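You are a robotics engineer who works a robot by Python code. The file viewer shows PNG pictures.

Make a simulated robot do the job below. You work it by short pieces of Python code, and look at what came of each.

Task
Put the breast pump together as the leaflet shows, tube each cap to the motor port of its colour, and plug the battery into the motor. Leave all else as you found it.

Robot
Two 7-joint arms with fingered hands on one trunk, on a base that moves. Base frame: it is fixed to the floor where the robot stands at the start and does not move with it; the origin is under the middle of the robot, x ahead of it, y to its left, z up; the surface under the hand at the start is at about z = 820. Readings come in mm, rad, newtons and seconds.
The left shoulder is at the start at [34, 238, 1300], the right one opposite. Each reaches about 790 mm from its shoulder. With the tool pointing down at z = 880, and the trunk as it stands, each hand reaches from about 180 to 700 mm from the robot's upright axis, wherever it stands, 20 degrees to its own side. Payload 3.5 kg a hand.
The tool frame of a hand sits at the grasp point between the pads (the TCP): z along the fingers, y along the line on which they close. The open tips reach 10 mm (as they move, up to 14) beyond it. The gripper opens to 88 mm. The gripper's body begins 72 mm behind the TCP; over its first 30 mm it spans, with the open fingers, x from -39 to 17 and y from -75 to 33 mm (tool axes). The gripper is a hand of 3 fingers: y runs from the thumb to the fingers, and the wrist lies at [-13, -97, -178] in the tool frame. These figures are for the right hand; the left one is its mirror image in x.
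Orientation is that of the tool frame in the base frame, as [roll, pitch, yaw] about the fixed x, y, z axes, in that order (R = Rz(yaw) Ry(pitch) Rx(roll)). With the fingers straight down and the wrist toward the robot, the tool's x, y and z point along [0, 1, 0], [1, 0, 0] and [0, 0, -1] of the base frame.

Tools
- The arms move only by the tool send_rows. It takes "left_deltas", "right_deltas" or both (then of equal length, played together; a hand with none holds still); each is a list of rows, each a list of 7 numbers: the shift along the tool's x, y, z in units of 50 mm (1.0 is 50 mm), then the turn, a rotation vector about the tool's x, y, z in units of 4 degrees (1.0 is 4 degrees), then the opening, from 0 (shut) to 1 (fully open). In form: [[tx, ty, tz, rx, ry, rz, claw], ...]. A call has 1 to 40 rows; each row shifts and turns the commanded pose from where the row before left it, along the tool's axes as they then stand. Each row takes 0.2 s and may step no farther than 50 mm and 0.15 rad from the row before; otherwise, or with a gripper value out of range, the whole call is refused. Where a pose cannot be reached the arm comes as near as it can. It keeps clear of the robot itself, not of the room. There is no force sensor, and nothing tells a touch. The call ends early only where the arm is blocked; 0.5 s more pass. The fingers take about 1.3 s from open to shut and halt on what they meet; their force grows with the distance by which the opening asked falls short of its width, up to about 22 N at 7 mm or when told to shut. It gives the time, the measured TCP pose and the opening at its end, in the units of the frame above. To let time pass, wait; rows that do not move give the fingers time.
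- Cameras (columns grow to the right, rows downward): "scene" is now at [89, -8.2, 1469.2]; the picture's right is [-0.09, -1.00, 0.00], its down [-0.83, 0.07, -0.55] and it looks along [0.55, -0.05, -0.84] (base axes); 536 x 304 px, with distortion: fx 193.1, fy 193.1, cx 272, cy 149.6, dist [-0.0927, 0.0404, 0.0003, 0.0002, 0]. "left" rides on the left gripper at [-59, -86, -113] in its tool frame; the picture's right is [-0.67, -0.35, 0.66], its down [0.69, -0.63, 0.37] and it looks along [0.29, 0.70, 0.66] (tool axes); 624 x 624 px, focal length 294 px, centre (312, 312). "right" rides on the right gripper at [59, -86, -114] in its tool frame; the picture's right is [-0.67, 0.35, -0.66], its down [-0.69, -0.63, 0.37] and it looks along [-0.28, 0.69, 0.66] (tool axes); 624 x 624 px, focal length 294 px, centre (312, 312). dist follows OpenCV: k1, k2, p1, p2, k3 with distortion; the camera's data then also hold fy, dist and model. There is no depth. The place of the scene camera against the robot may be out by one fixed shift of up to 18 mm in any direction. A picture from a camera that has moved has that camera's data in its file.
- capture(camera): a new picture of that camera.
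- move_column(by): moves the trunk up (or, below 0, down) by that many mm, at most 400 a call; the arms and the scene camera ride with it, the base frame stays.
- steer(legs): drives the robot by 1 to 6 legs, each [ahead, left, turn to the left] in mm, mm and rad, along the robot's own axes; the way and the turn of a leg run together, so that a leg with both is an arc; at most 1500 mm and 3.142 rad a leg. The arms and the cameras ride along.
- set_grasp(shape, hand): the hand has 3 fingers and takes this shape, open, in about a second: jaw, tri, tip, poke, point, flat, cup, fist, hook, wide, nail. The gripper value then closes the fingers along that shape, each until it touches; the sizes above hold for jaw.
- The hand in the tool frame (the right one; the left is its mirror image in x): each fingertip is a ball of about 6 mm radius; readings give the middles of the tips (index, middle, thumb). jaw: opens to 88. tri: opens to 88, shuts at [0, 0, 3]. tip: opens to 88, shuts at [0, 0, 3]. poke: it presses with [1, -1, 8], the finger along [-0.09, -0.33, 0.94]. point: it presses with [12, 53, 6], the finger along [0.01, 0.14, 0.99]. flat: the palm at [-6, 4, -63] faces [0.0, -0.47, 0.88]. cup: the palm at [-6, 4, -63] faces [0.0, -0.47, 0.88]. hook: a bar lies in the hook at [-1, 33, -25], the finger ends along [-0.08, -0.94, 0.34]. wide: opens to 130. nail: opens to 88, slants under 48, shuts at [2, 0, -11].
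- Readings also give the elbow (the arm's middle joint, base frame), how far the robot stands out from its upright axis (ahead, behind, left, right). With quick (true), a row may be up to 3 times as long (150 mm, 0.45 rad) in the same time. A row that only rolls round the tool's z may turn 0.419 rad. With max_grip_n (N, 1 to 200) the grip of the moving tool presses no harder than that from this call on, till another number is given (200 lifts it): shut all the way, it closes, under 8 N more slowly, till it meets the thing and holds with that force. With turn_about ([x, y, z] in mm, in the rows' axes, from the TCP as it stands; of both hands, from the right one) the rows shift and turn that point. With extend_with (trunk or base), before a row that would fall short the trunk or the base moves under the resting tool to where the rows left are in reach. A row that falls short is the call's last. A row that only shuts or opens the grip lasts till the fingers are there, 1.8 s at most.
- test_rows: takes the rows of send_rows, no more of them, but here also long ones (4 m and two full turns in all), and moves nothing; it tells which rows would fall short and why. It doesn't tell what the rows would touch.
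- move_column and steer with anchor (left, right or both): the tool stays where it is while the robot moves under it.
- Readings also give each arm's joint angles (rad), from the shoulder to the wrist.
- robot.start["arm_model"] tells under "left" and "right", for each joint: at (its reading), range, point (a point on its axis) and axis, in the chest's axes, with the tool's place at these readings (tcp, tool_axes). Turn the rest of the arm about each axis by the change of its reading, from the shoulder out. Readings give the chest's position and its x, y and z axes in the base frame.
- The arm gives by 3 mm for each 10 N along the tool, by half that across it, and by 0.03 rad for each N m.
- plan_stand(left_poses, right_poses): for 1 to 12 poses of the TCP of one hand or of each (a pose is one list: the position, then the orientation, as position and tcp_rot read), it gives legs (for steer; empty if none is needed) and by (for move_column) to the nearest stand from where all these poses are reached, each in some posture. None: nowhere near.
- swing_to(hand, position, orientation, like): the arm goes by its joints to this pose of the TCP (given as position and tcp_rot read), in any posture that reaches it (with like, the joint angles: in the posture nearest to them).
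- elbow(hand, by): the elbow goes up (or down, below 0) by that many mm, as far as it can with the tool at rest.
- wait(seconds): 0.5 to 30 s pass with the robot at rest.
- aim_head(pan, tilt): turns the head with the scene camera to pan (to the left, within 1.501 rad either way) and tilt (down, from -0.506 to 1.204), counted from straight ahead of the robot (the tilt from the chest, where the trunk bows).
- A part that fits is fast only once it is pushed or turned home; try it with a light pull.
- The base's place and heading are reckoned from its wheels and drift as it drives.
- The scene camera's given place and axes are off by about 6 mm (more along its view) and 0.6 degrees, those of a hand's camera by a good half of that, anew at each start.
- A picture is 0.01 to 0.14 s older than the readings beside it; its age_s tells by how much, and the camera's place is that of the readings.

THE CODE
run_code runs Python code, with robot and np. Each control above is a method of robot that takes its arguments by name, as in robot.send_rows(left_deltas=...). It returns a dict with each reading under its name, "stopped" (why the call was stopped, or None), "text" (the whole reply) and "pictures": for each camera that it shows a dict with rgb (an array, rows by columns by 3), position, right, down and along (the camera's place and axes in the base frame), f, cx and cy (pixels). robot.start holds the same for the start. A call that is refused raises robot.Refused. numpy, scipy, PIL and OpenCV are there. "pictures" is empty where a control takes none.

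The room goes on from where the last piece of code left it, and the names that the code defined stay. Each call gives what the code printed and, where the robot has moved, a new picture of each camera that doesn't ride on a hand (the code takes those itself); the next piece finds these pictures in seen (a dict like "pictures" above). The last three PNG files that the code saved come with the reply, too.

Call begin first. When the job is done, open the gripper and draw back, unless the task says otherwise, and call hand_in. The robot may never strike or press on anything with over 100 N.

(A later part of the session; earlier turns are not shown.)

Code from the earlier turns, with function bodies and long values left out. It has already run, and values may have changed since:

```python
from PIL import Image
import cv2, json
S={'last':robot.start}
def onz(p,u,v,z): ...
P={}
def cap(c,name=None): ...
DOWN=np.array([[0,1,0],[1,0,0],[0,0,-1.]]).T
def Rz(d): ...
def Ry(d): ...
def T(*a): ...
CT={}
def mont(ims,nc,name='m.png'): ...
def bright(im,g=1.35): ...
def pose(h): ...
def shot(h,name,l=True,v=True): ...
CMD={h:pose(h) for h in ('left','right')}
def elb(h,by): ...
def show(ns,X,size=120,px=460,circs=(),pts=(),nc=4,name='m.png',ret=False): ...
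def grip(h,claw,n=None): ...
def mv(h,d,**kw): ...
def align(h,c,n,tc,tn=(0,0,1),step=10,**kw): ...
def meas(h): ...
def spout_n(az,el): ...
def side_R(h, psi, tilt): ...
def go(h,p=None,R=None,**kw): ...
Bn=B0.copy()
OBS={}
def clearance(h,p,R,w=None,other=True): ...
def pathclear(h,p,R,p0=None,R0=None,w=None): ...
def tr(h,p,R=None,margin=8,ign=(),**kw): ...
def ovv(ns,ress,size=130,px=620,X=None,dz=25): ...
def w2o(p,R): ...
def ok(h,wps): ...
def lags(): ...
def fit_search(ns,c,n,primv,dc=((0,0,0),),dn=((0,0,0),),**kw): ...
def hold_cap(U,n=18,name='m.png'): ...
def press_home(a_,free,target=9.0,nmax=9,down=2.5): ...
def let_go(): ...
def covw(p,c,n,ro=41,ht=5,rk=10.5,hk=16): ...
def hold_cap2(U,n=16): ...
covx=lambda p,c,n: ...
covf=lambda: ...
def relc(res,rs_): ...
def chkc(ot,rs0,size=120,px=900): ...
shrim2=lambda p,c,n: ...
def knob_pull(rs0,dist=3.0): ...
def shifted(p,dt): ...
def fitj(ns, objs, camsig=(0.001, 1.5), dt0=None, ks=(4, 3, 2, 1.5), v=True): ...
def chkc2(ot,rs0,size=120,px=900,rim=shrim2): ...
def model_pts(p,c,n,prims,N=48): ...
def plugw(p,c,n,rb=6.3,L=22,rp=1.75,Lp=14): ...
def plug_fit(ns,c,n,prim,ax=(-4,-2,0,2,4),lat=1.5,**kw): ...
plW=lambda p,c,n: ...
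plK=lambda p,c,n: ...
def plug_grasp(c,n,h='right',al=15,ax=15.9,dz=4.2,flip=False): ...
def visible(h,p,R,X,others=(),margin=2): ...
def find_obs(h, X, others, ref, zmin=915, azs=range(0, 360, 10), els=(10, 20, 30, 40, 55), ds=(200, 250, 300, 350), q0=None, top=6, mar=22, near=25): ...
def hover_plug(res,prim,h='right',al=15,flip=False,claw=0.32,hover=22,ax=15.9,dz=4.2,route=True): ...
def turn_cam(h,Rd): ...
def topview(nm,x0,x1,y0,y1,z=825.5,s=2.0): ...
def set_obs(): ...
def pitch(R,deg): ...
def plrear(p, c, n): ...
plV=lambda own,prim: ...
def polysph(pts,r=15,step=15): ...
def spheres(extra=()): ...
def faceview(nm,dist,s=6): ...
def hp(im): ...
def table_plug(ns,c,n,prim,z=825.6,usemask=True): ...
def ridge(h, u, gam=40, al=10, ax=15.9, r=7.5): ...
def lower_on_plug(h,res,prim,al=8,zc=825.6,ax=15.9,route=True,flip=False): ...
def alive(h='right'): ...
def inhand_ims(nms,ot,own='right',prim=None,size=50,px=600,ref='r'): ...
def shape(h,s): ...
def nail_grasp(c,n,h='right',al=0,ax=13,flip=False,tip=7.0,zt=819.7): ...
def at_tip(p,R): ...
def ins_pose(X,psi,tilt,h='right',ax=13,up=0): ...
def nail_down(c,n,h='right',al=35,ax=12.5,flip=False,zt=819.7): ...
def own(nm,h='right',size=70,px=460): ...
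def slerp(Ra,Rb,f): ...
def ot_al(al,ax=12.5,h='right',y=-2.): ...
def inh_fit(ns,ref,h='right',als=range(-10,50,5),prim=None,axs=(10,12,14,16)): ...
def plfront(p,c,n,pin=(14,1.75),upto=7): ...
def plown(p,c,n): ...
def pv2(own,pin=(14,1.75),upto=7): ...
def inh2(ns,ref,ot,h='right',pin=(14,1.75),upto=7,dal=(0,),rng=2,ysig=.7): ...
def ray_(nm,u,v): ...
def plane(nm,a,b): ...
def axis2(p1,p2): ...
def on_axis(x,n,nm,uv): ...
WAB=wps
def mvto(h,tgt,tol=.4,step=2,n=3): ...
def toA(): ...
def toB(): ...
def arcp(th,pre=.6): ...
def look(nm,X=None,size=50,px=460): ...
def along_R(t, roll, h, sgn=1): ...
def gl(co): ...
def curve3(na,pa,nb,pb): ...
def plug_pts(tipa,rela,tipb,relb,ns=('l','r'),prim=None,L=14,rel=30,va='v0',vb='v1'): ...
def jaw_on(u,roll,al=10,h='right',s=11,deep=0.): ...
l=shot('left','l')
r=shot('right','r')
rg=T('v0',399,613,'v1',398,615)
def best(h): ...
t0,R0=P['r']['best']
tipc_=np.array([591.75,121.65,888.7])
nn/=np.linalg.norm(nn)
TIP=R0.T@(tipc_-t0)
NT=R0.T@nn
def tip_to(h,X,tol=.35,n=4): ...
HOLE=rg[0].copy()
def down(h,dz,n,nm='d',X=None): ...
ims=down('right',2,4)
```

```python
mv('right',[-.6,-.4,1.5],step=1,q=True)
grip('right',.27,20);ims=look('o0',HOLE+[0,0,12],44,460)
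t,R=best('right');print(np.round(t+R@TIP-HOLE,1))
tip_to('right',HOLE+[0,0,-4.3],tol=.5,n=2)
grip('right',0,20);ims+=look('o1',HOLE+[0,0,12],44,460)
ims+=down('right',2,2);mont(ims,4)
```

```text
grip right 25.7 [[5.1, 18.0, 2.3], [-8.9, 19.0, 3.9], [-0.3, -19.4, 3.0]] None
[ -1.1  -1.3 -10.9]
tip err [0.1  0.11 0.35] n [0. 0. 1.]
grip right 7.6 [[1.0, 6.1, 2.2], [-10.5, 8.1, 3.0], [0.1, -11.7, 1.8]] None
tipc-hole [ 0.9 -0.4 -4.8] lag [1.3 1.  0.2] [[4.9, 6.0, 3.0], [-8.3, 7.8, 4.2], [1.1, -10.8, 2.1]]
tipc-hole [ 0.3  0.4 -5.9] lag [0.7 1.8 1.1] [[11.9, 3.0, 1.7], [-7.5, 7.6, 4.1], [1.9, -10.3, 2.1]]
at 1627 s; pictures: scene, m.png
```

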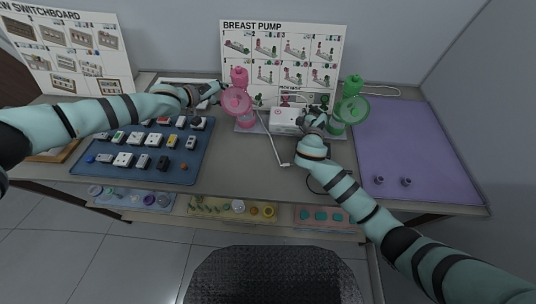

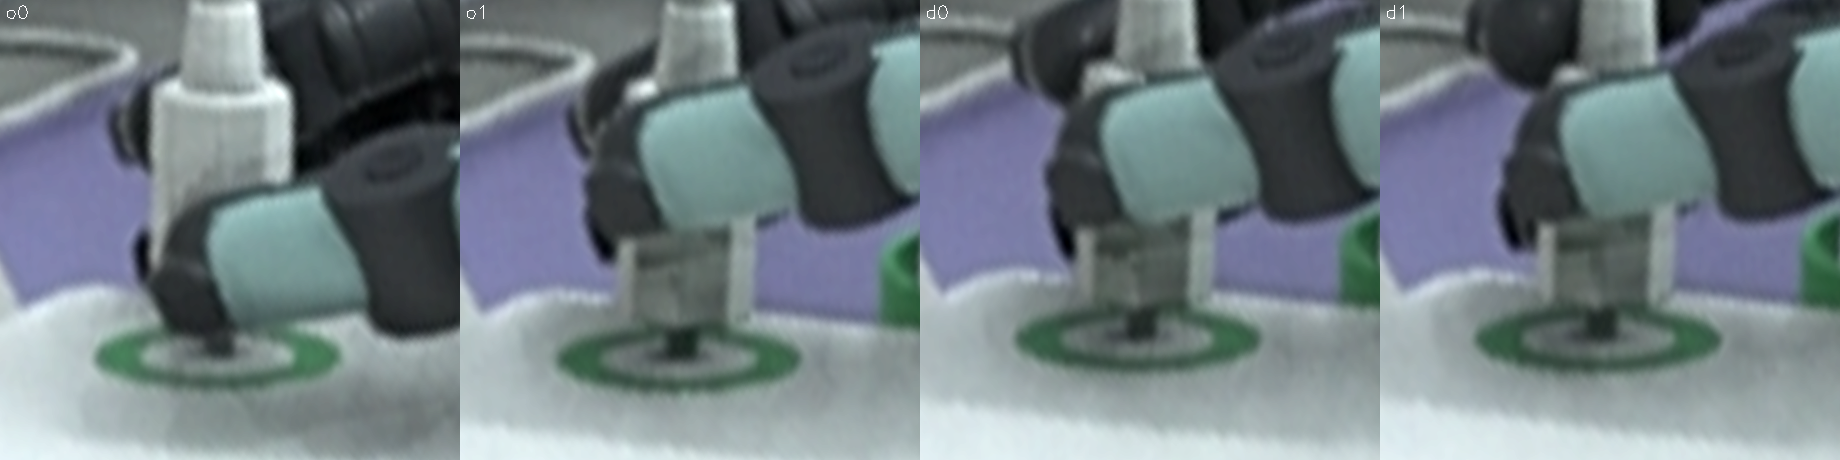

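```python
ims=down('right',1.5,4);mont(ims,4)
```

```text
tipc-hole [ 0.4  0.7 -6.6] lag [0.7 2.1 1.8] [[11.9, 3.0, 1.7], [-8.1, 9.4, 4.2], [1.9, -10.3, 2.1]]
tipc-hole [ 0.5  0.9 -6.9] lag [0.8 2.3 3. ] [[11.9, 3.0, 1.7], [-8.1, 9.4, 4.2], [1.9, -10.3, 2.1]]
tipc-hole [ 0.7  1.  -9.6] lag [1.1 2.4 1.9] [[11.9, 3.0, 1.7], [-8.1, 9.4, 4.2], [1.8, -9.0, 2.0]]
tipc-hole [  0.8   0.9 -11. ] lag [1.2 2.3 2. ] [[11.9, 3.0, 1.7], [-8.1, 9.4, 4.2], [2.9, -10.4, 2.1]]
at 1630 s; pictures: scene, m.png
```

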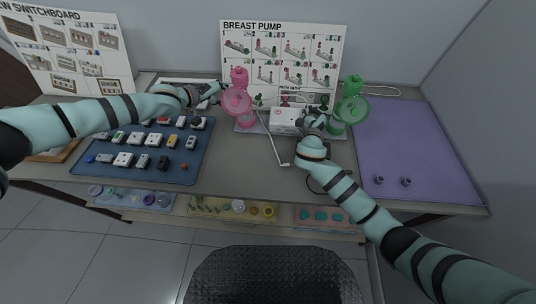

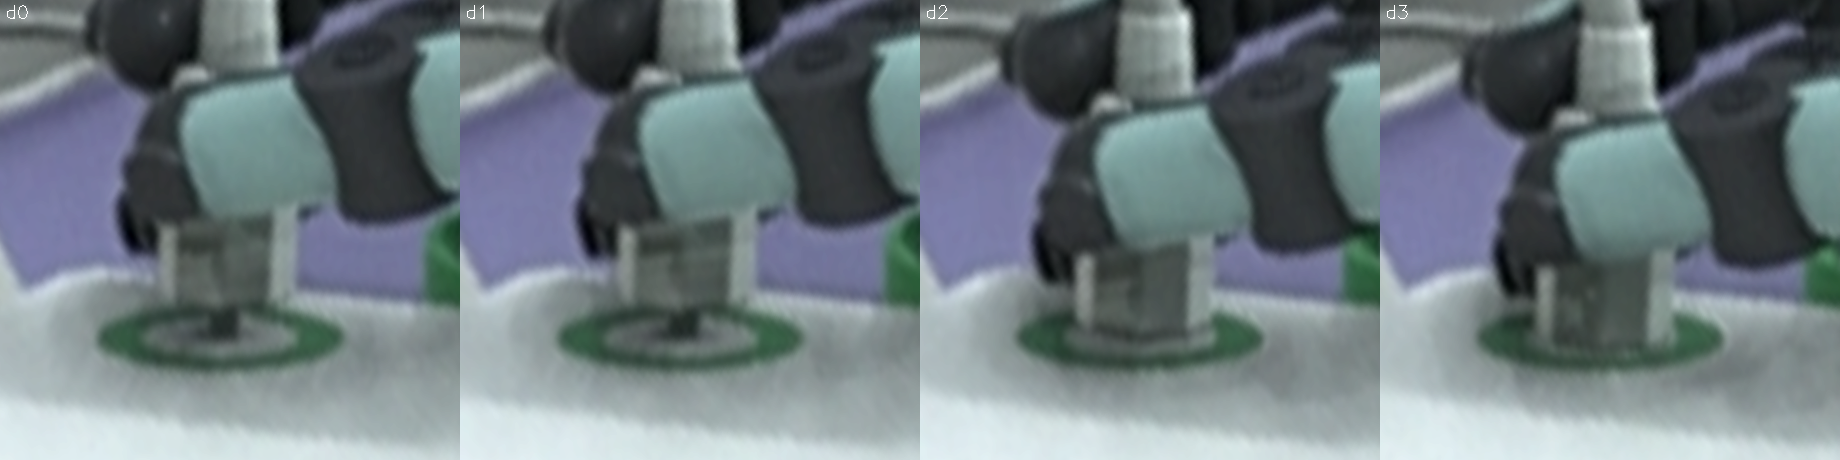

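```python
ims=down('right',1.5,1)
mv('right',[-.8,-.8,3.5],step=1,q=True);t,R=best('right');print(t-CMD['right'][0])
grip('right',0,8)
mv('right',[0,0,2.2],step=1,q=True);t,R=best('right');print('pull lag',t-CMD['right'][0],S['last']['right_fingertips']);ims+=look('pull',HOLE+[0,0,10],44,460)
mv('right',[0,0,-1.5],step=1,q=True)
grip('right',.4,12);ims+=look('open',HOLE+[0,0,10],44,460)
R=CMD['right'][1];mv('right',-R[:,2]*35+[0,0,8],step=8);ims+=look('back',HOLE+[0,0,10],44,460)
mont(ims,4)
```

```text
tipc-hole [  1.    0.9 -11.3] lag [1.3 2.3 3.1] [[11.9, 3.0, 1.7], [-8.1, 9.4, 4.2], [3.0, -9.8, 1.7]]
[1.94 3.02 0.18]
grip right 3.9 [[6.1, 6.5, 3.1], [-9.3, 7.9, 5.0], [1.5, -11.2, 1.9]] None
pull lag [ 2.12  1.94 -0.69] [[6.1, 6.5, 3.1], [-9.3, 7.9, 5.0], [2.1, -11.6, 3.2]]
grip right 34.5 [[4.9, 23.1, 2.7], [-8.8, 24.0, 4.1], [0.0, -25.7, 3.3]] None
right [560.8 103.1 914.4] err [ 0.8  1.4 -0.4] [-0.1  0.1 -0. ] w 34.9 elb [134.0, -55.4, 913.8] t 1637.9
at 1638 s; pictures: scene, m.png
```

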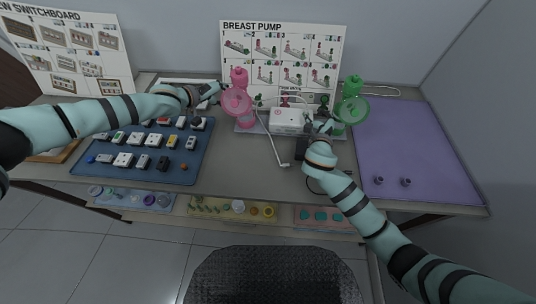

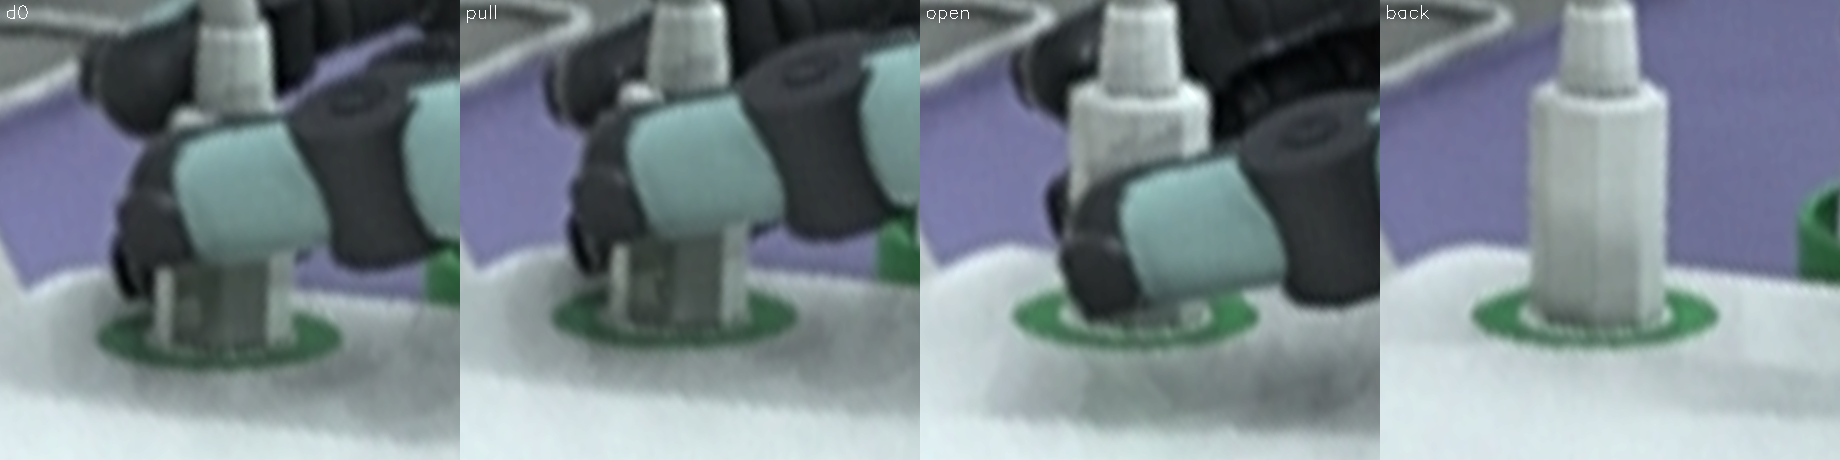

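```python
wps=[(np.array([510,110,950.]),side_R('right',35,35)),(np.array([440,150,940.]),side_R('right',70,75)),(np.array([410,170,900.]),DOWN@Ry(-10))]
if ok('right',wps):
    for w in wps: tr('right',*w,step=20,rstep=6)
shape('right','nail');grip('right',.3,12)
for w in WAB[:3]: go('left',*w,step=25,q=True)
l=shot('left','l');r=shot('right','r');sc_=cap('scene');print(S['last']['right_joint angles'])
mont([bright(l['rgb'],1.3),bright(r['rgb'],1.3)],2,'a.png')
```

```text
5 rows: every row is in reach
!!CLEAR {'g': -12, 'p': 143, 'motor': 24, 'blue': 294, 'batt': 36, 'table': 76, 'wall': 452, 'leaf': 107, 'back': 269, 'other': 242}
Traceback (most recent call last):
  File "code276", line 3, in <module>
    for w in wps: tr('right',*w,step=20,rstep=6)
                  ~~^^^^^^^^^^^^^^^^^^^^^^^^^^^^
  File "code92", line 38, in tr
    if bad: print('!!CLEAR',c);raise RuntimeError('clearance')
                               ^^^^^^^^^^^^^^^^^^^^^^^^^^^^^^^
RuntimeError: clearance
at 1638 s; pictures: scene
```

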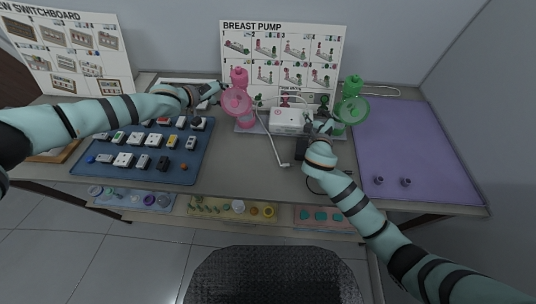

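```python
def route(h,wps,step=20,rstep=6,ign=(),margin=8,**kw):
    a=CMD[h];w_=max(S['last'][h+'_width'],88*kw.get('claw',0))
    for w in wps:
        c=pathclear(h,*w,*a,w=w_);bad={k:v for k,v in c.items() if v<margin and k not in ign}
        if bad: print('!!CLEAR',np.round(w[0]),bad);raise RuntimeError('clearance')
        a=w
    if not ok(h,wps): raise RuntimeError('reach')
    for w in wps: r=go(h,*w,step=step,rstep=rstep,q=True,**kw)
    print(h,np.round(pose(h)[0],1),r[h+'_joint angles'],r[h+'_elbow'],r[h+'_width'])
print({k:round(v) for k,v in clearance('right',*CMD['right']).items()})
route('right',[(np.array([510,135,915.]),side_R('right',25,20)),(np.array([455,160,930.]),side_R('right',50,55)),(np.array([410,170,900.]),DOWN@Ry(-10))])
shape('right','nail');grip('right',.3,12)
for w in WAB[:3]: go('left',*w,step=25,q=True)
l=shot('left','l');r=shot('right','r');sc_=cap('scene');print(S['last']['right_joint angles'])
mont([bright(l['rgb'],1.3),bright(r['rgb'],1.3)],2,'a.png')
```

```text
{'g': 15, 'p': 143, 'motor': 24, 'blue': 294, 'batt': 36, 'table': 76, 'wall': 452, 'leaf': 107, 'back': 269, 'other': 242}
5 rows: every row is in reach
right [410.8 169.8 897.3] [0.522, 0.176, -0.728, 2.058, 0.789, -2.475, 1.696] [191.0, -28.6, 933.6] 34.9
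nail 75.4 [[0.5, 48.5, 2.6], [-7.2, -3.9, -35.1], [0.3, -49.0, 1.5]] None
grip right 26.1 [[1.9, 18.6, -10.3], [-6.6, -3.0, -38.9], [1.7, -19.4, -11.9]] None
loc 86 dt [-0.47  0.04 -0.46] dr [ 0.11  0.01 -0.03] rms 0.034
loc 86 dt [-0.62 -0.43 -0.15] dr [-0.11 -0.06  0.07] rms 0.027
[0.525, 0.178, -0.73, 2.053, 0.787, -2.47, 1.696]
at 1650 s; pictures: scene, a.png
```

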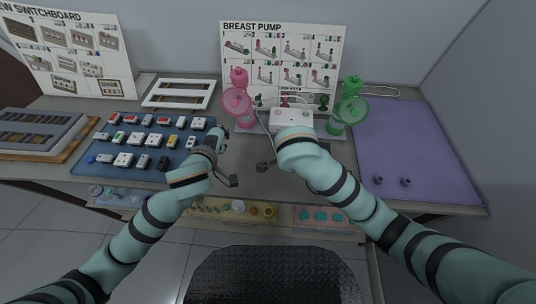

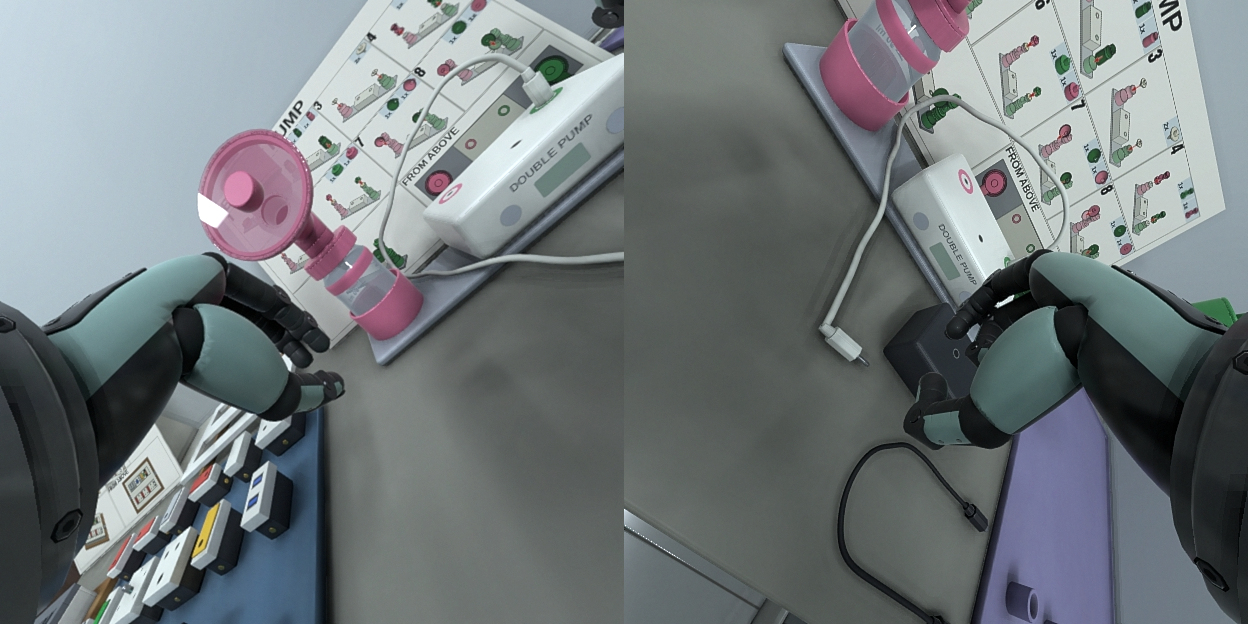

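```python
a=onz(r,857-624,354,825.6);b=onz(r,826-624,330,825.6);print(a,b,np.linalg.norm(a-b));n=(b-a)/np.linalg.norm(b-a)
elb('right',60)
p,R=nail_grasp(a,n,al=25,ax=12)
route('right',[(p+[0,0,35],R)])
r=shot('right','r');u=table_plug(['r'],a,n,plW);mont(ovv(['r'],u,size=80,px=700,dz=10),1)
```

```text
[425.19 175.61 825.6 ] [420.92 202.98 825.6 ] 27.69847624547345
elbow [263.5, -83.5, 998.8] None
1 rows: every row is in reach
right [424.8 183.3 851.6] [0.895, 0.36, -1.21, 1.84, 0.988, -2.349, 1.929] [277.7, -49.4, 1008.9] 26.0
loc 81 dt [-0.34 -0.87 -0.09] dr [ 0.01 -0.08 -0.  ] rms 0.028
plug [427.2 174.7 823.1] [-0.08  1.    0.  ] [0.59 0.62 0.62 0.45]
at 1652 s; pictures: scene, m.png
```

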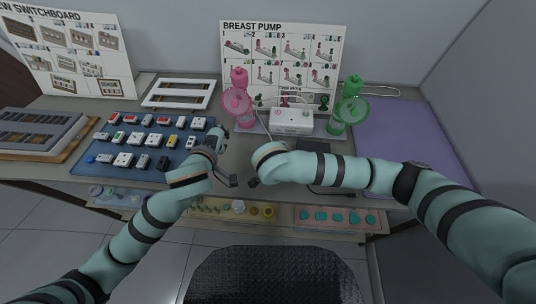

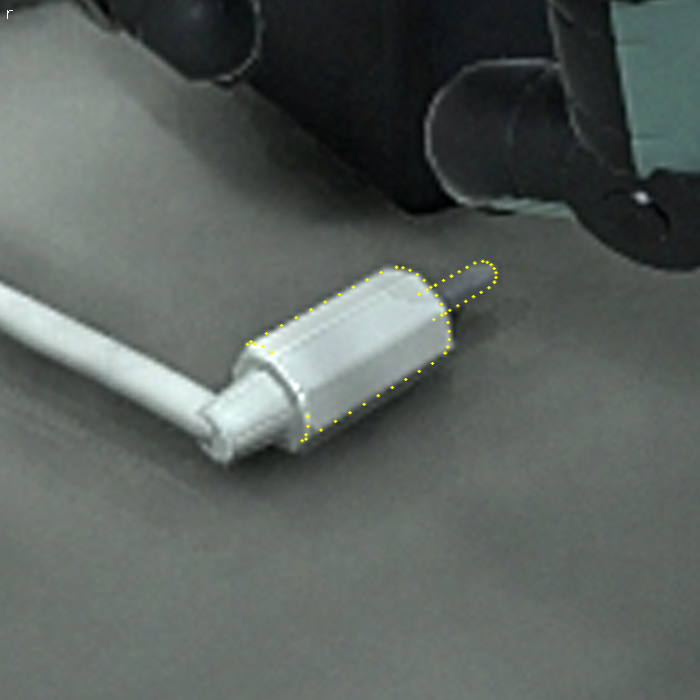

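```python
def onplane(p,X,z): o=np.array(p['position']);return o+(X-o)*(z-o[2])/(X[2]-o[2])
def nail_pick(c,n,h='right',al=25,ax=12,N=12,flip=False,zt=819.7):
    p,R=nail_grasp(c,n,h,al=al,ax=ax,flip=flip,zt=zt);p=p+R[:,1]*0.7
    go(h,p+[0,0,6],R,step=6,q=True)
    e=meas(h)-(p+[0,0,6]);mv(h,-e*[1,1,0]*.9,step=2,q=True)
    mv(h,[0,0,p[2]+1.5-meas(h)[2]],step=2,q=True);lag0=meas(h)[2]-CMD[h][0][2];f0=np.array(S['last'][h+'_fingertips'])
    for i in range(6):
        mv(h,[0,0,-1],step=1,q=True);m=meas(h);lag=m[2]-CMD[h][0][2]-lag0;print(np.round(m-p,1),'lag %.1f'%lag)
        if (lag>1.4 and m[2]<p[2]+1.2) or m[2]<p[2]-1: break
    mv(h,[0,0,.5],step=1,q=True);grip(h,0,N)
    mv(h,[0,0,6],step=2,q=True);mv(h,[0,0,20],step=6,q=True);print(S['last'][h+'_fingertips'],S['last'][h+'_width'])
cA2=onplane(r,u[0],825.4);print(cA2)
nail_pick(cA2,u[1],al=25,ax=11.5,N=14)
r=shot('right','n0');mont([own('n0',px=700)],1)
```

```text
[424.8  176.81 825.4 ]
[ 1.7 -1.7  0.8] lag 0.1
[ 1.7 -1.3  0.6] lag 1.0
[ 1.3 -0.2  0.8] lag 2.2
grip right 10.5 [[3.4, 8.9, -11.1], [-7.1, -3.1, -42.7], [2.2, -12.4, -12.4]] None
[[2.7, 8.9, -11.2], [-7.3, -1.8, -49.1], [2.0, -11.9, -11.8]] 7.6
loc 78 dt [-2.22 -0.1   0.85] dr [-0.04 -0.1  -0.06] rms 0.023
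at 1661 s; pictures: scene, m.png
```

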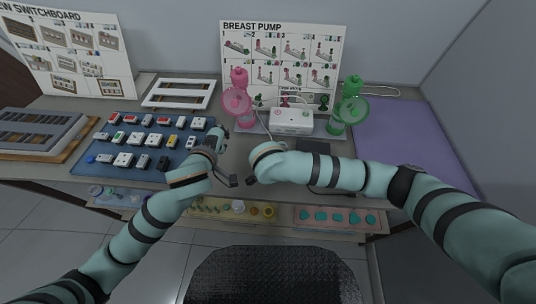

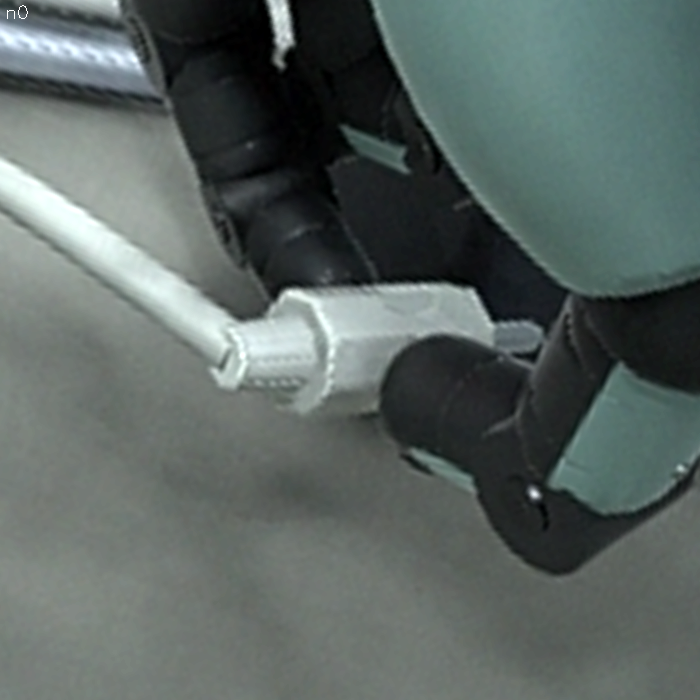

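```python
def wide(nm='b.png',h='right'):
    sc_=cap('scene');q=shot(h,'_w',l=False)
    Image.fromarray(np.hstack([cv2.resize(bright(sc_['rgb'],1.3)[20:230,150:430],(832,624),interpolation=cv2.INTER_CUBIC),bright(q['rgb'],1.3)])).save(nm)
ims=[own('n0')]
for i,w in enumerate([at_tip([435,190,920],side_R('right',75,85)),at_tip([460,185,990],side_R('right',55,52)),at_tip([500,150,1070],side_R('right',35,25))]):
    route('right',[w],step=12,rstep=5);shot('right','n%d'%(i+1),l=False);ims.append(own('n%d'%(i+1)));alive()
mont(ims,4);wide()
```

```text
2 rows: every row is in reach
right [436.5 190.6 907.8] [0.77, 0.38, -0.892, 2.007, 1.042, -2.354, 2.293] [258.4, -69.1, 989.1] 7.6
2 rows: every row is in reach
right [463.3 191.1 978.8] [0.663, 0.412, -0.74, 2.189, 0.74, -2.114, 2.574] [232.9, -85.6, 974.0] 9.0
2 rows: every row is in reach
right [ 508.7  156.8 1061.7] [0.555, 0.244, -0.578, 2.21, 0.195, -1.902, 2.646] [206.0, -52.2, 942.8] 9.0
at 1667 s; pictures: scene, m.png, b.png
```

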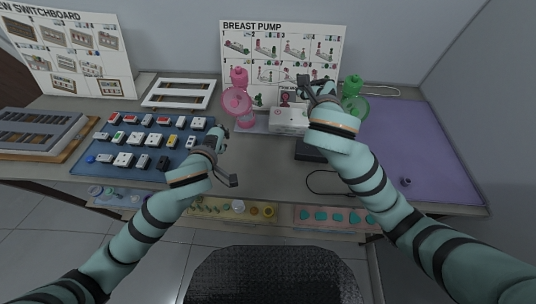

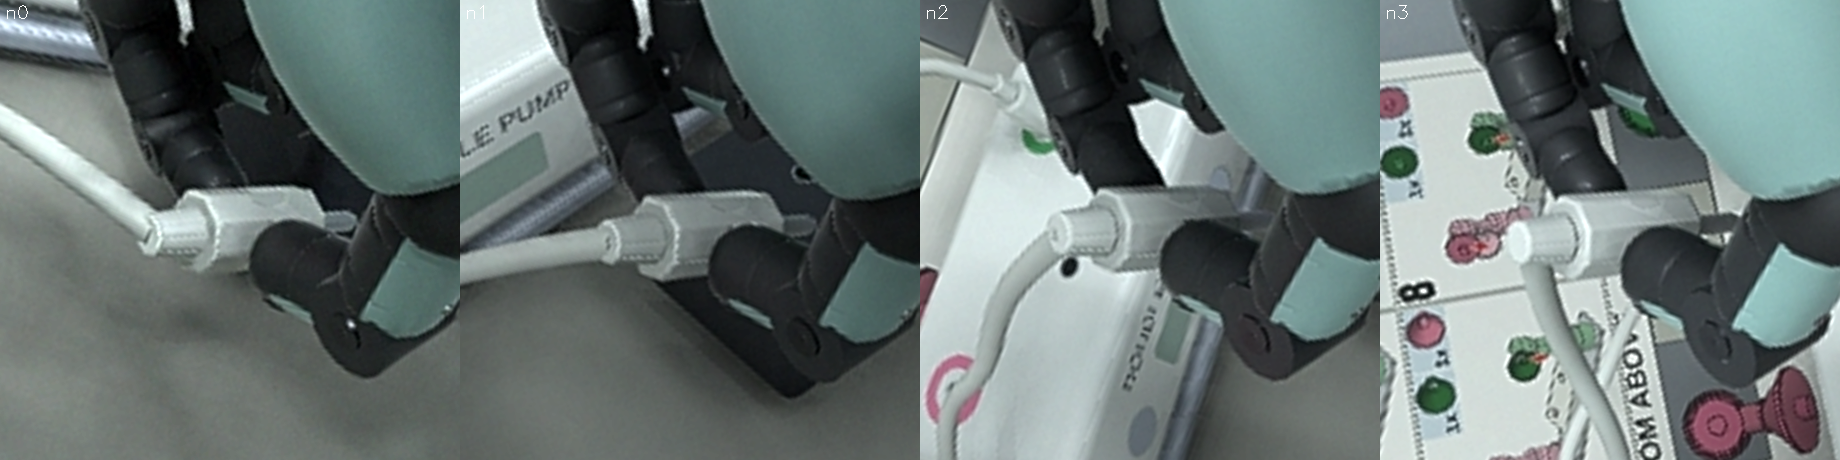

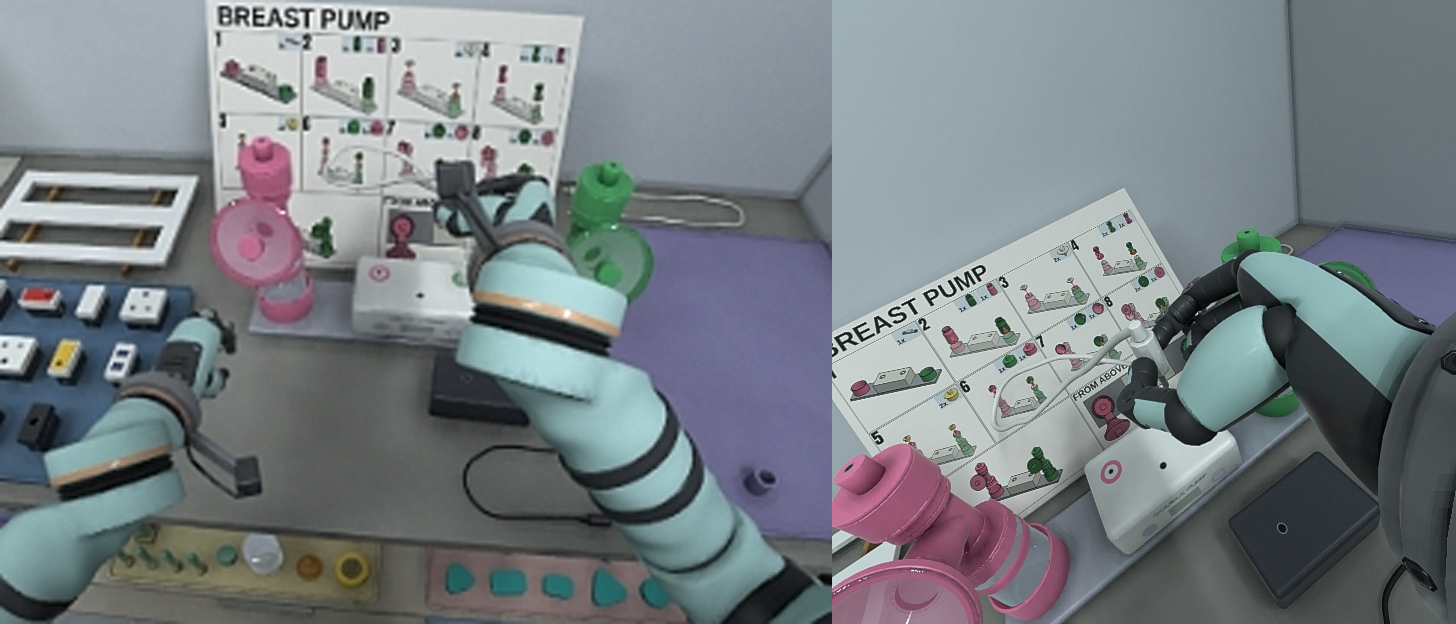

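```python
Rc_=side_R('right',30,25)
route('right',[at_tip([535,80,1105],Rc_),at_tip([568,9,1100],Rc_)],step=12);alive()
l=shot('left','l');r=shot('right','r');sc_=cap('scene')
mont([bright(l['rgb'],1.3),bright(r['rgb'],1.3)],2,'a.png');Image.fromarray(cv2.resize(bright(sc_['rgb'],1.3)[20:230,150:430],(1120,840),interpolation=cv2.INTER_CUBIC)).save('b.png')
```

```text
2 rows: every row is in reach
right [ 575.9   16.  1091.8] [0.567, 0.492, -0.225, 2.122, 0.435, -1.698, 2.471] [213.2, -130.4, 974.6] 8.7
loc 90 dt [-0.34  0.07 -0.64] dr [ 0.09  0.01 -0.04] rms 0.04
loc 81 dt [-0.41 -0.75  0.79] dr [0.03 0.02 0.06] rms 0.03
at 1672 s; pictures: scene, a.png, b.png
```

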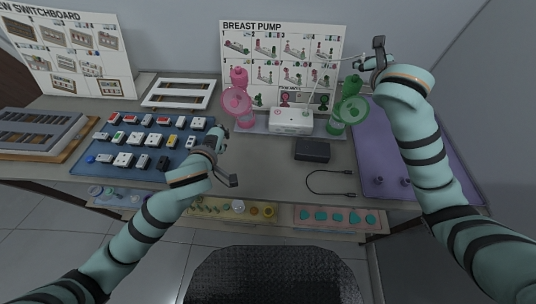

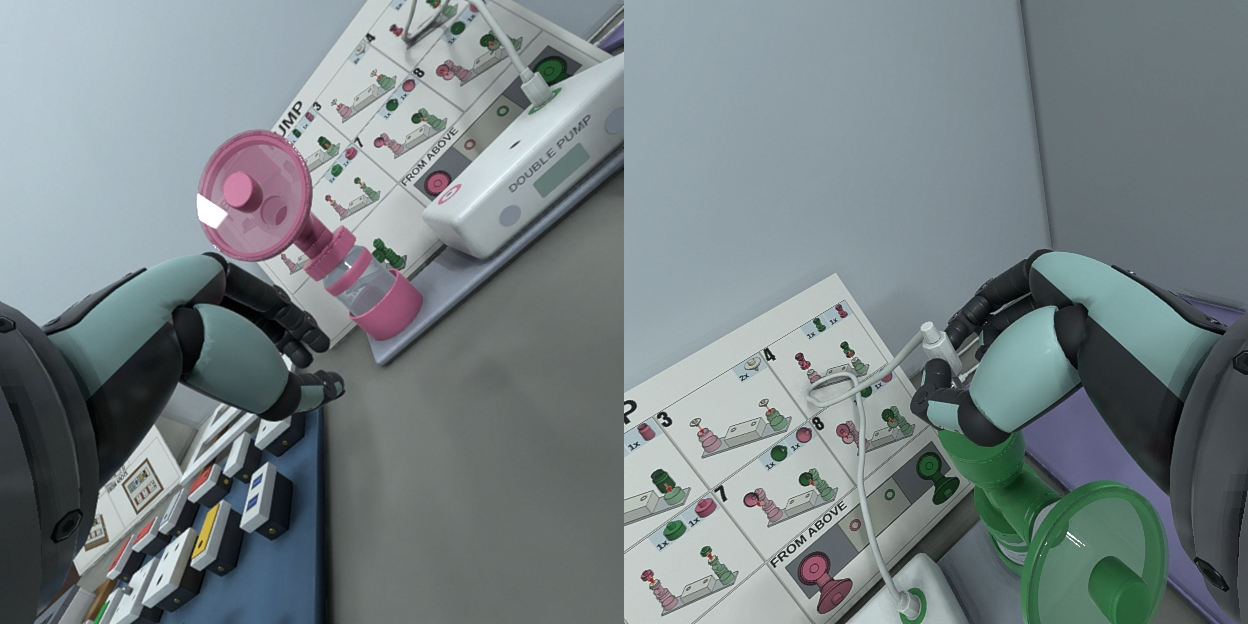

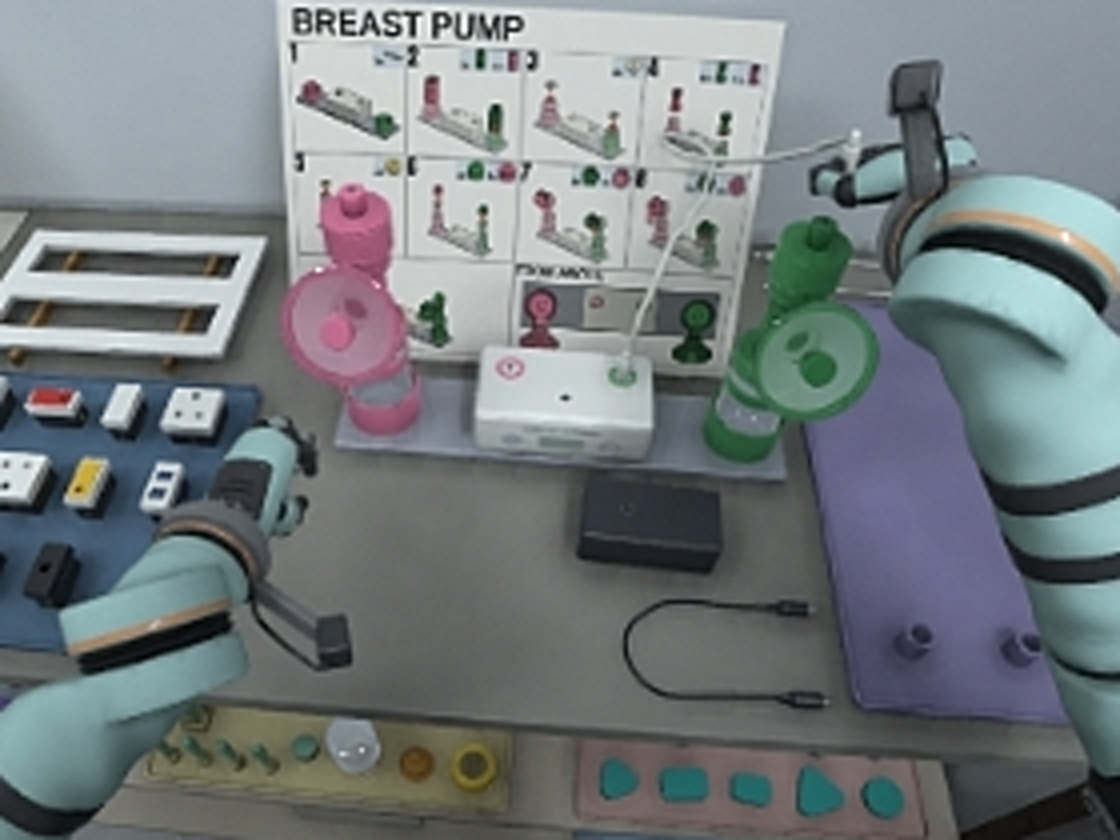

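```python
def chain(pts,r=15,d=15):
    pts=np.array(pts,float);return [(x,r) for i in range(len(pts)-1) for x in np.linspace(pts[i],pts[i+1],max(2,int(np.linalg.norm(pts[i+1]-pts[i])/d)+1))]
OBS['tg']=chain([(592,118,890),(595,116,940),(615,108,1010),(660,95,1070),(725,115,1030),(650,90,1070),(590,30,1105)],18)
Xc=np.array([570,9,1058.]);oth=[CMD['right'],at_tip([570,9,1064],Rc_)]
ra=find_obs('left',Xc,oth,spout_n(180,0),zmin=900,azs=range(85,121,5),els=(10,18,26),ds=(200,240,280),top=5,mar=20,near=14)
rb=find_obs('left',Xc,oth,spout_n(90,0),zmin=900,azs=range(135,171,5),els=(5,10,18),ds=(200,240,280),top=6,mar=20,near=14)
```

```text
2.22 (105, 26, 200, -10, 10, -30) [ 635.  165. 1041.] gap 14 [ 1.2  0.1 -0.3  1.1  1.  -1.5  0.5] [ 328.  412. 1095.]
2.17 (110, 26, 200, -10, 10, -30) [ 621.  170. 1041.] gap 14 [ 1.2  0.1 -0.3  1.2  0.9 -1.5  0.7] [ 322.  419. 1079.]
2.11 (115, 26, 200, -10, 10, -30) [ 607.  174. 1041.] gap 14 [ 1.1  0.1 -0.4  1.3  0.9 -1.6  0.8] [ 315.  421. 1065.]
2.03 (120, 26, 200, -10, 10, -30) [ 592.  176. 1041.] gap 14 [ 1.1  0.  -0.4  1.4  0.8 -1.7  1. ] [ 306.  415. 1051.]
1.97 (115, 10, 200, -30, 30, 0) [ 627.  161. 1036.] gap 12 [ 1.   0.2 -0.6  1.4  0.7 -1.   0.6] [ 309.  474. 1048.]
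1.79 (145, 18, 200, -30, 30, 0) [ 549.  165. 1063.] gap 13 [ 0.8 -0.2 -0.5  1.7  0.1 -1.7  1.1] [245. 378. 991.]
1.79 (145, 10, 200, -30, 30, 0) [ 544.  169. 1036.] gap 12 [ 0.8 -0.1 -0.6  1.7  0.  -1.7  1.2] [233. 389. 977.]
1.75 (145, 18, 200, -70, -10, 0) [ 552.   64. 1160.] gap 13 [ 0.9  0.1 -0.7  1.6 -0.2 -0.4  1. ] [ 284.  443. 1014.]
1.69 (140, 18, 200, -30, 30, 0) [ 563.  167. 1063.] gap 13 [ 0.9 -0.1 -0.5  1.7  0.2 -1.6  1.1] [260. 399. 998.]
1.68 (140, 10, 200, -30, 30, 0) [ 558.  171. 1036.] gap 12 [ 0.8 -0.  -0.5  1.7  0.2 -1.6  1.1] [248. 410. 983.]
1.65 (145, 18, 200, -70, -10, -30) [ 567.   98. 1122.] gap 13 [ 0.7 -0.1 -0.5  1.6 -0.4 -0.6  1.4] [229. 405. 968.]
at 1672 s; pictures: none, as the robot has not moved
```

```python
def obsp(X,az,el,d,tilt=-30,da=30,roll=0,h='left'):
    sg=1 if h=='left' else -1;R=Rz(az+180+sg*da)@Ry(tilt)@DOWN@Rz(roll);return np.array(X)+spout_n(az,el)*d-R@CT[h][0],R
Bc=obsp(Xc,150,15,210);Ac=obsp(Xc,108,15,225)
for w in (Bc,Ac): print(np.round(w[0]),{k:round(v) for k,v in clearance('left',*w).items()})
route('left',[(np.array([430,330,1000.]),slerp(CMD['left'][1],Bc[1],.4)),(np.array([470,230,1060.]),Bc[1]),Bc],step=25)
shot('left','lb');show(['lb'],Xc+[0,0,12],size=70,px=700,nc=1)
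```

```text
[ 525.  169. 1056.] {'g': 110, 'p': 118, 'motor': 162, 'blue': 332, 'batt': 180, 'tg': 82, 'table': 218, 'wall': 500, 'leaf': 215, 'back': 308, 'other': 31}
[ 639.  172. 1060.] {'g': 141, 'p': 76, 'motor': 163, 'blue': 289, 'batt': 225, 'tg': 37, 'table': 222, 'wall': 579, 'leaf': 116, 'back': 192, 'other': 139}
3 rows: every row is in reach
left [ 525.1  169.6 1054.5] [0.897, -0.026, -0.693, 1.785, 0.246, -1.983, 1.503] [265.8, 405.9, 1005.0] 13.9
loc 79 dt [-0.81 -0.66  0.11] dr [ 0.11  0.02 -0.05] rms 0.032
at 1677 s; pictures: scene, m.png
```

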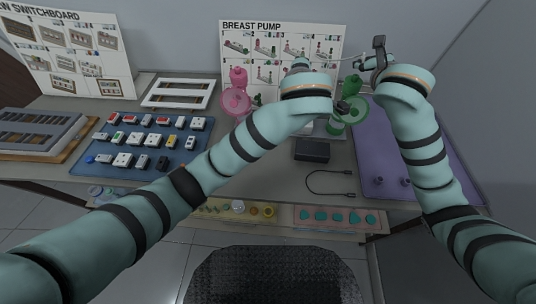

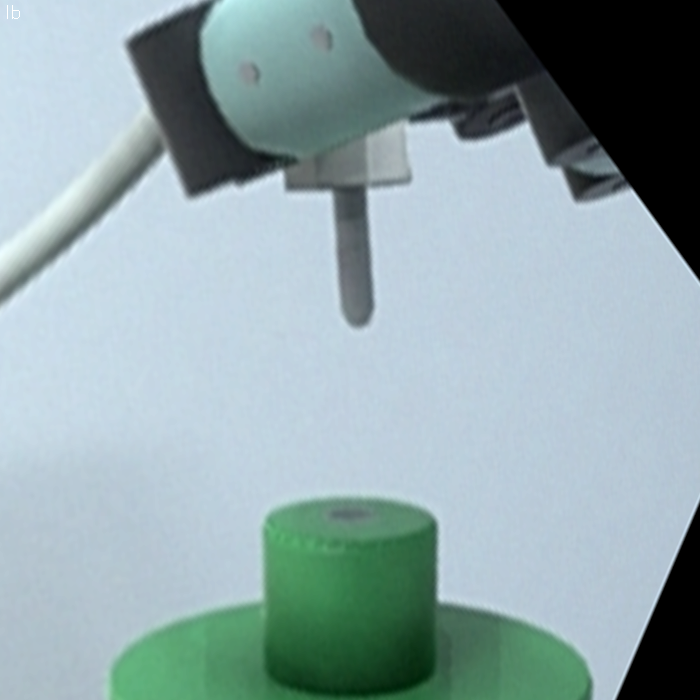

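```python
mv('right',[0,0,-13],step=4,q=True);shot('left','lb')
route('left',[obsp(Xc,130,15,220),Ac],step=20);shot('left','la');r=shot('right','r')
show(['la','lb'],Xc+[0,0,2],size=50,px=800,nc=2)
```

```text
loc 77 dt [-0.62 -0.05  0.18] dr [ 0.05 -0.04 -0.02] rms 0.029
2 rows: every row is in reach
left [ 639.5  172.1 1058.6] [1.203, 0.44, -0.798, 1.361, 0.979, -0.808, 0.56] [329.3, 516.0, 1105.1] 13.9
loc 83 dt [-0.54 -0.69  0.48] dr [-0.04 -0.02 -0.02] rms 0.027
loc 69 dt [-0.44  0.14 -1.27] dr [0.12 0.16 0.08] rms 0.026
at 1681 s; pictures: scene, m.png
```

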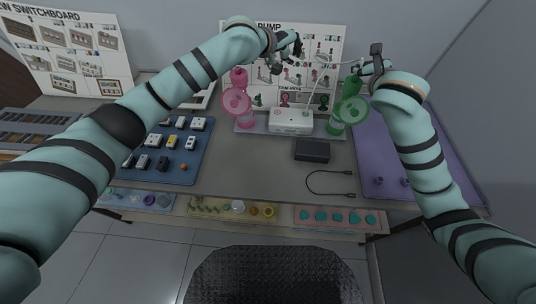

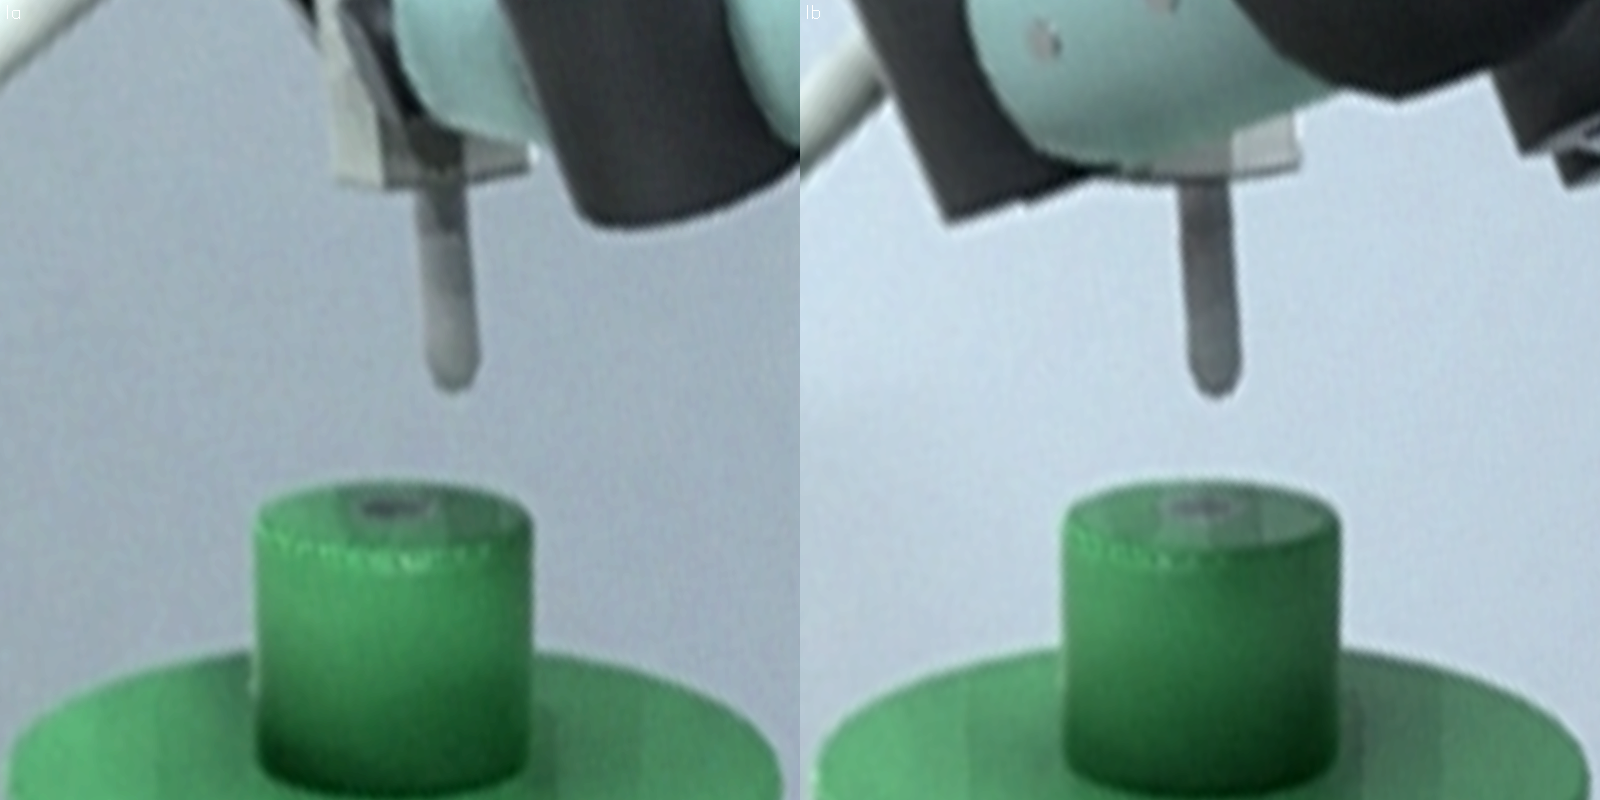

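```python
def set_tip(holea,holeb,tipa,tipb,basea,baseb,h='right',ref='r'):
    global HOLE,TIP,NT
    rg=T('v0',*holea,'v1',*holeb);tp=T('v0',*tipa,'v1',*tipb);bs=T('v0',*basea,'v1',*baseb);n=bs[0]-tp[0];n/=np.linalg.norm(n)
    print('hole',rg,'tip',tp,'base',bs,'n',n,'tip-hole',tp[0]-rg[0])
    t0,R0=P[ref]['best'];TIP=R0.T@(tp[0]-t0);NT=R0.T@n;HOLE=rg[0].copy();print('TIP',TIP,'NT',NT);return tp[0],n
tp,n=set_tip((395,509),(402,508),(453,366),(415,372),(441,185),(404,182))
align('right',tp,n,HOLE+[0,0,7],step=2)
tip_to('right',HOLE+[0,0,3.5])
mont(look('a1',HOLE+[0,0,8],44,700),1)
```

```text
hole (array([ 570.44,    8.58, 1052.78]), array([0.02, 0.02])) tip (array([ 566.17,   10.04, 1062.66]), array([0., 0.])) base (array([ 566.86,   10.44, 1074.19]), array([0.17, 0.17])) n [0.06 0.04 1.  ] tip-hole [-4.27  1.46  9.88]
TIP [-20.1   -0.46  -2.28] NT [ 0.93 -0.   -0.36]
right [ 579.8   12.8 1076.9] err [ 0.5  1.2 -2.1] [-0.1  0.1 -0.1] w 8.7 elb [200.8, -134.0, 966.9] t 1681.4
tip err [ 0.2   0.01 -0.4 ] n [0. 0. 1.]
at 1682 s; pictures: scene, m.png
```

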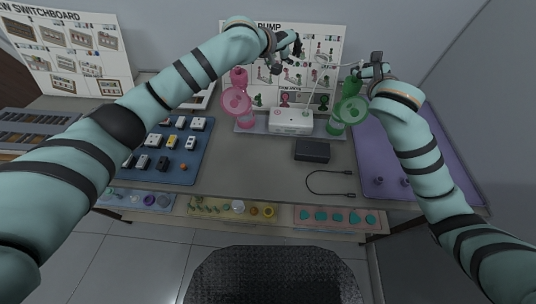

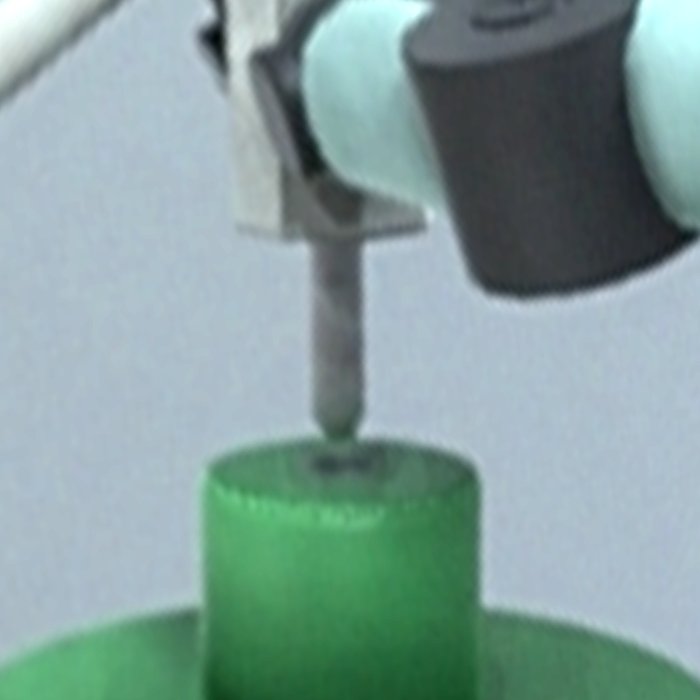

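```python
def down(h,dz,n,nm='d',fixlat=.6,size=50,cz=6):
    out=[]
    for i in range(n):
        t,R=best(h);e=HOLE-(t+R@TIP);e[2]=0;e=np.clip(e,-1,1)*fixlat
        mv(h,e+[0,0,-dz],step=1,q=True);t,R=best(h)
        print('tipc-hole',np.round(t+R@TIP-HOLE,1),'lag',np.round(t-CMD[h][0],1),S['last'][h+'_fingertips'])
        shot('left' if h=='right' else 'right',nm+str(i),v=False);out+=show([nm+str(i)],HOLE+[0,0,cz],size=size,px=460,ret=True)
    return out
mv('right',[-.2,0,0],step=1,q=True)
ims=down('right',2.5,4);mont(ims,4)
```

```text
tipc-hole [-0.4  0.2  0.5] lag [-0.6  2.  -1.9] [[2.7, 8.9, -11.2], [-7.3, -1.8, -49.1], [2.5, -11.3, -11.9]]
tipc-hole [-0.1 -0.7 -1.5] lag [-0.6  1.2 -1.4] [[2.7, 8.9, -11.2], [-7.3, -1.8, -49.1], [3.3, -12.3, -11.8]]
tipc-hole [ 0.6 -0.  -4.1] lag [ 0.1  1.5 -1.5] [[4.0, 7.8, -10.7], [-7.3, -1.8, -49.1], [2.0, -12.3, -12.7]]
tipc-hole [ 0.3  0.3 -6.5] lag [ 0.2  1.9 -1.4] [[4.0, 7.8, -10.7], [-7.3, -1.8, -49.1], [2.9, -11.7, -11.8]]
at 1687 s; pictures: scene, m.png
```

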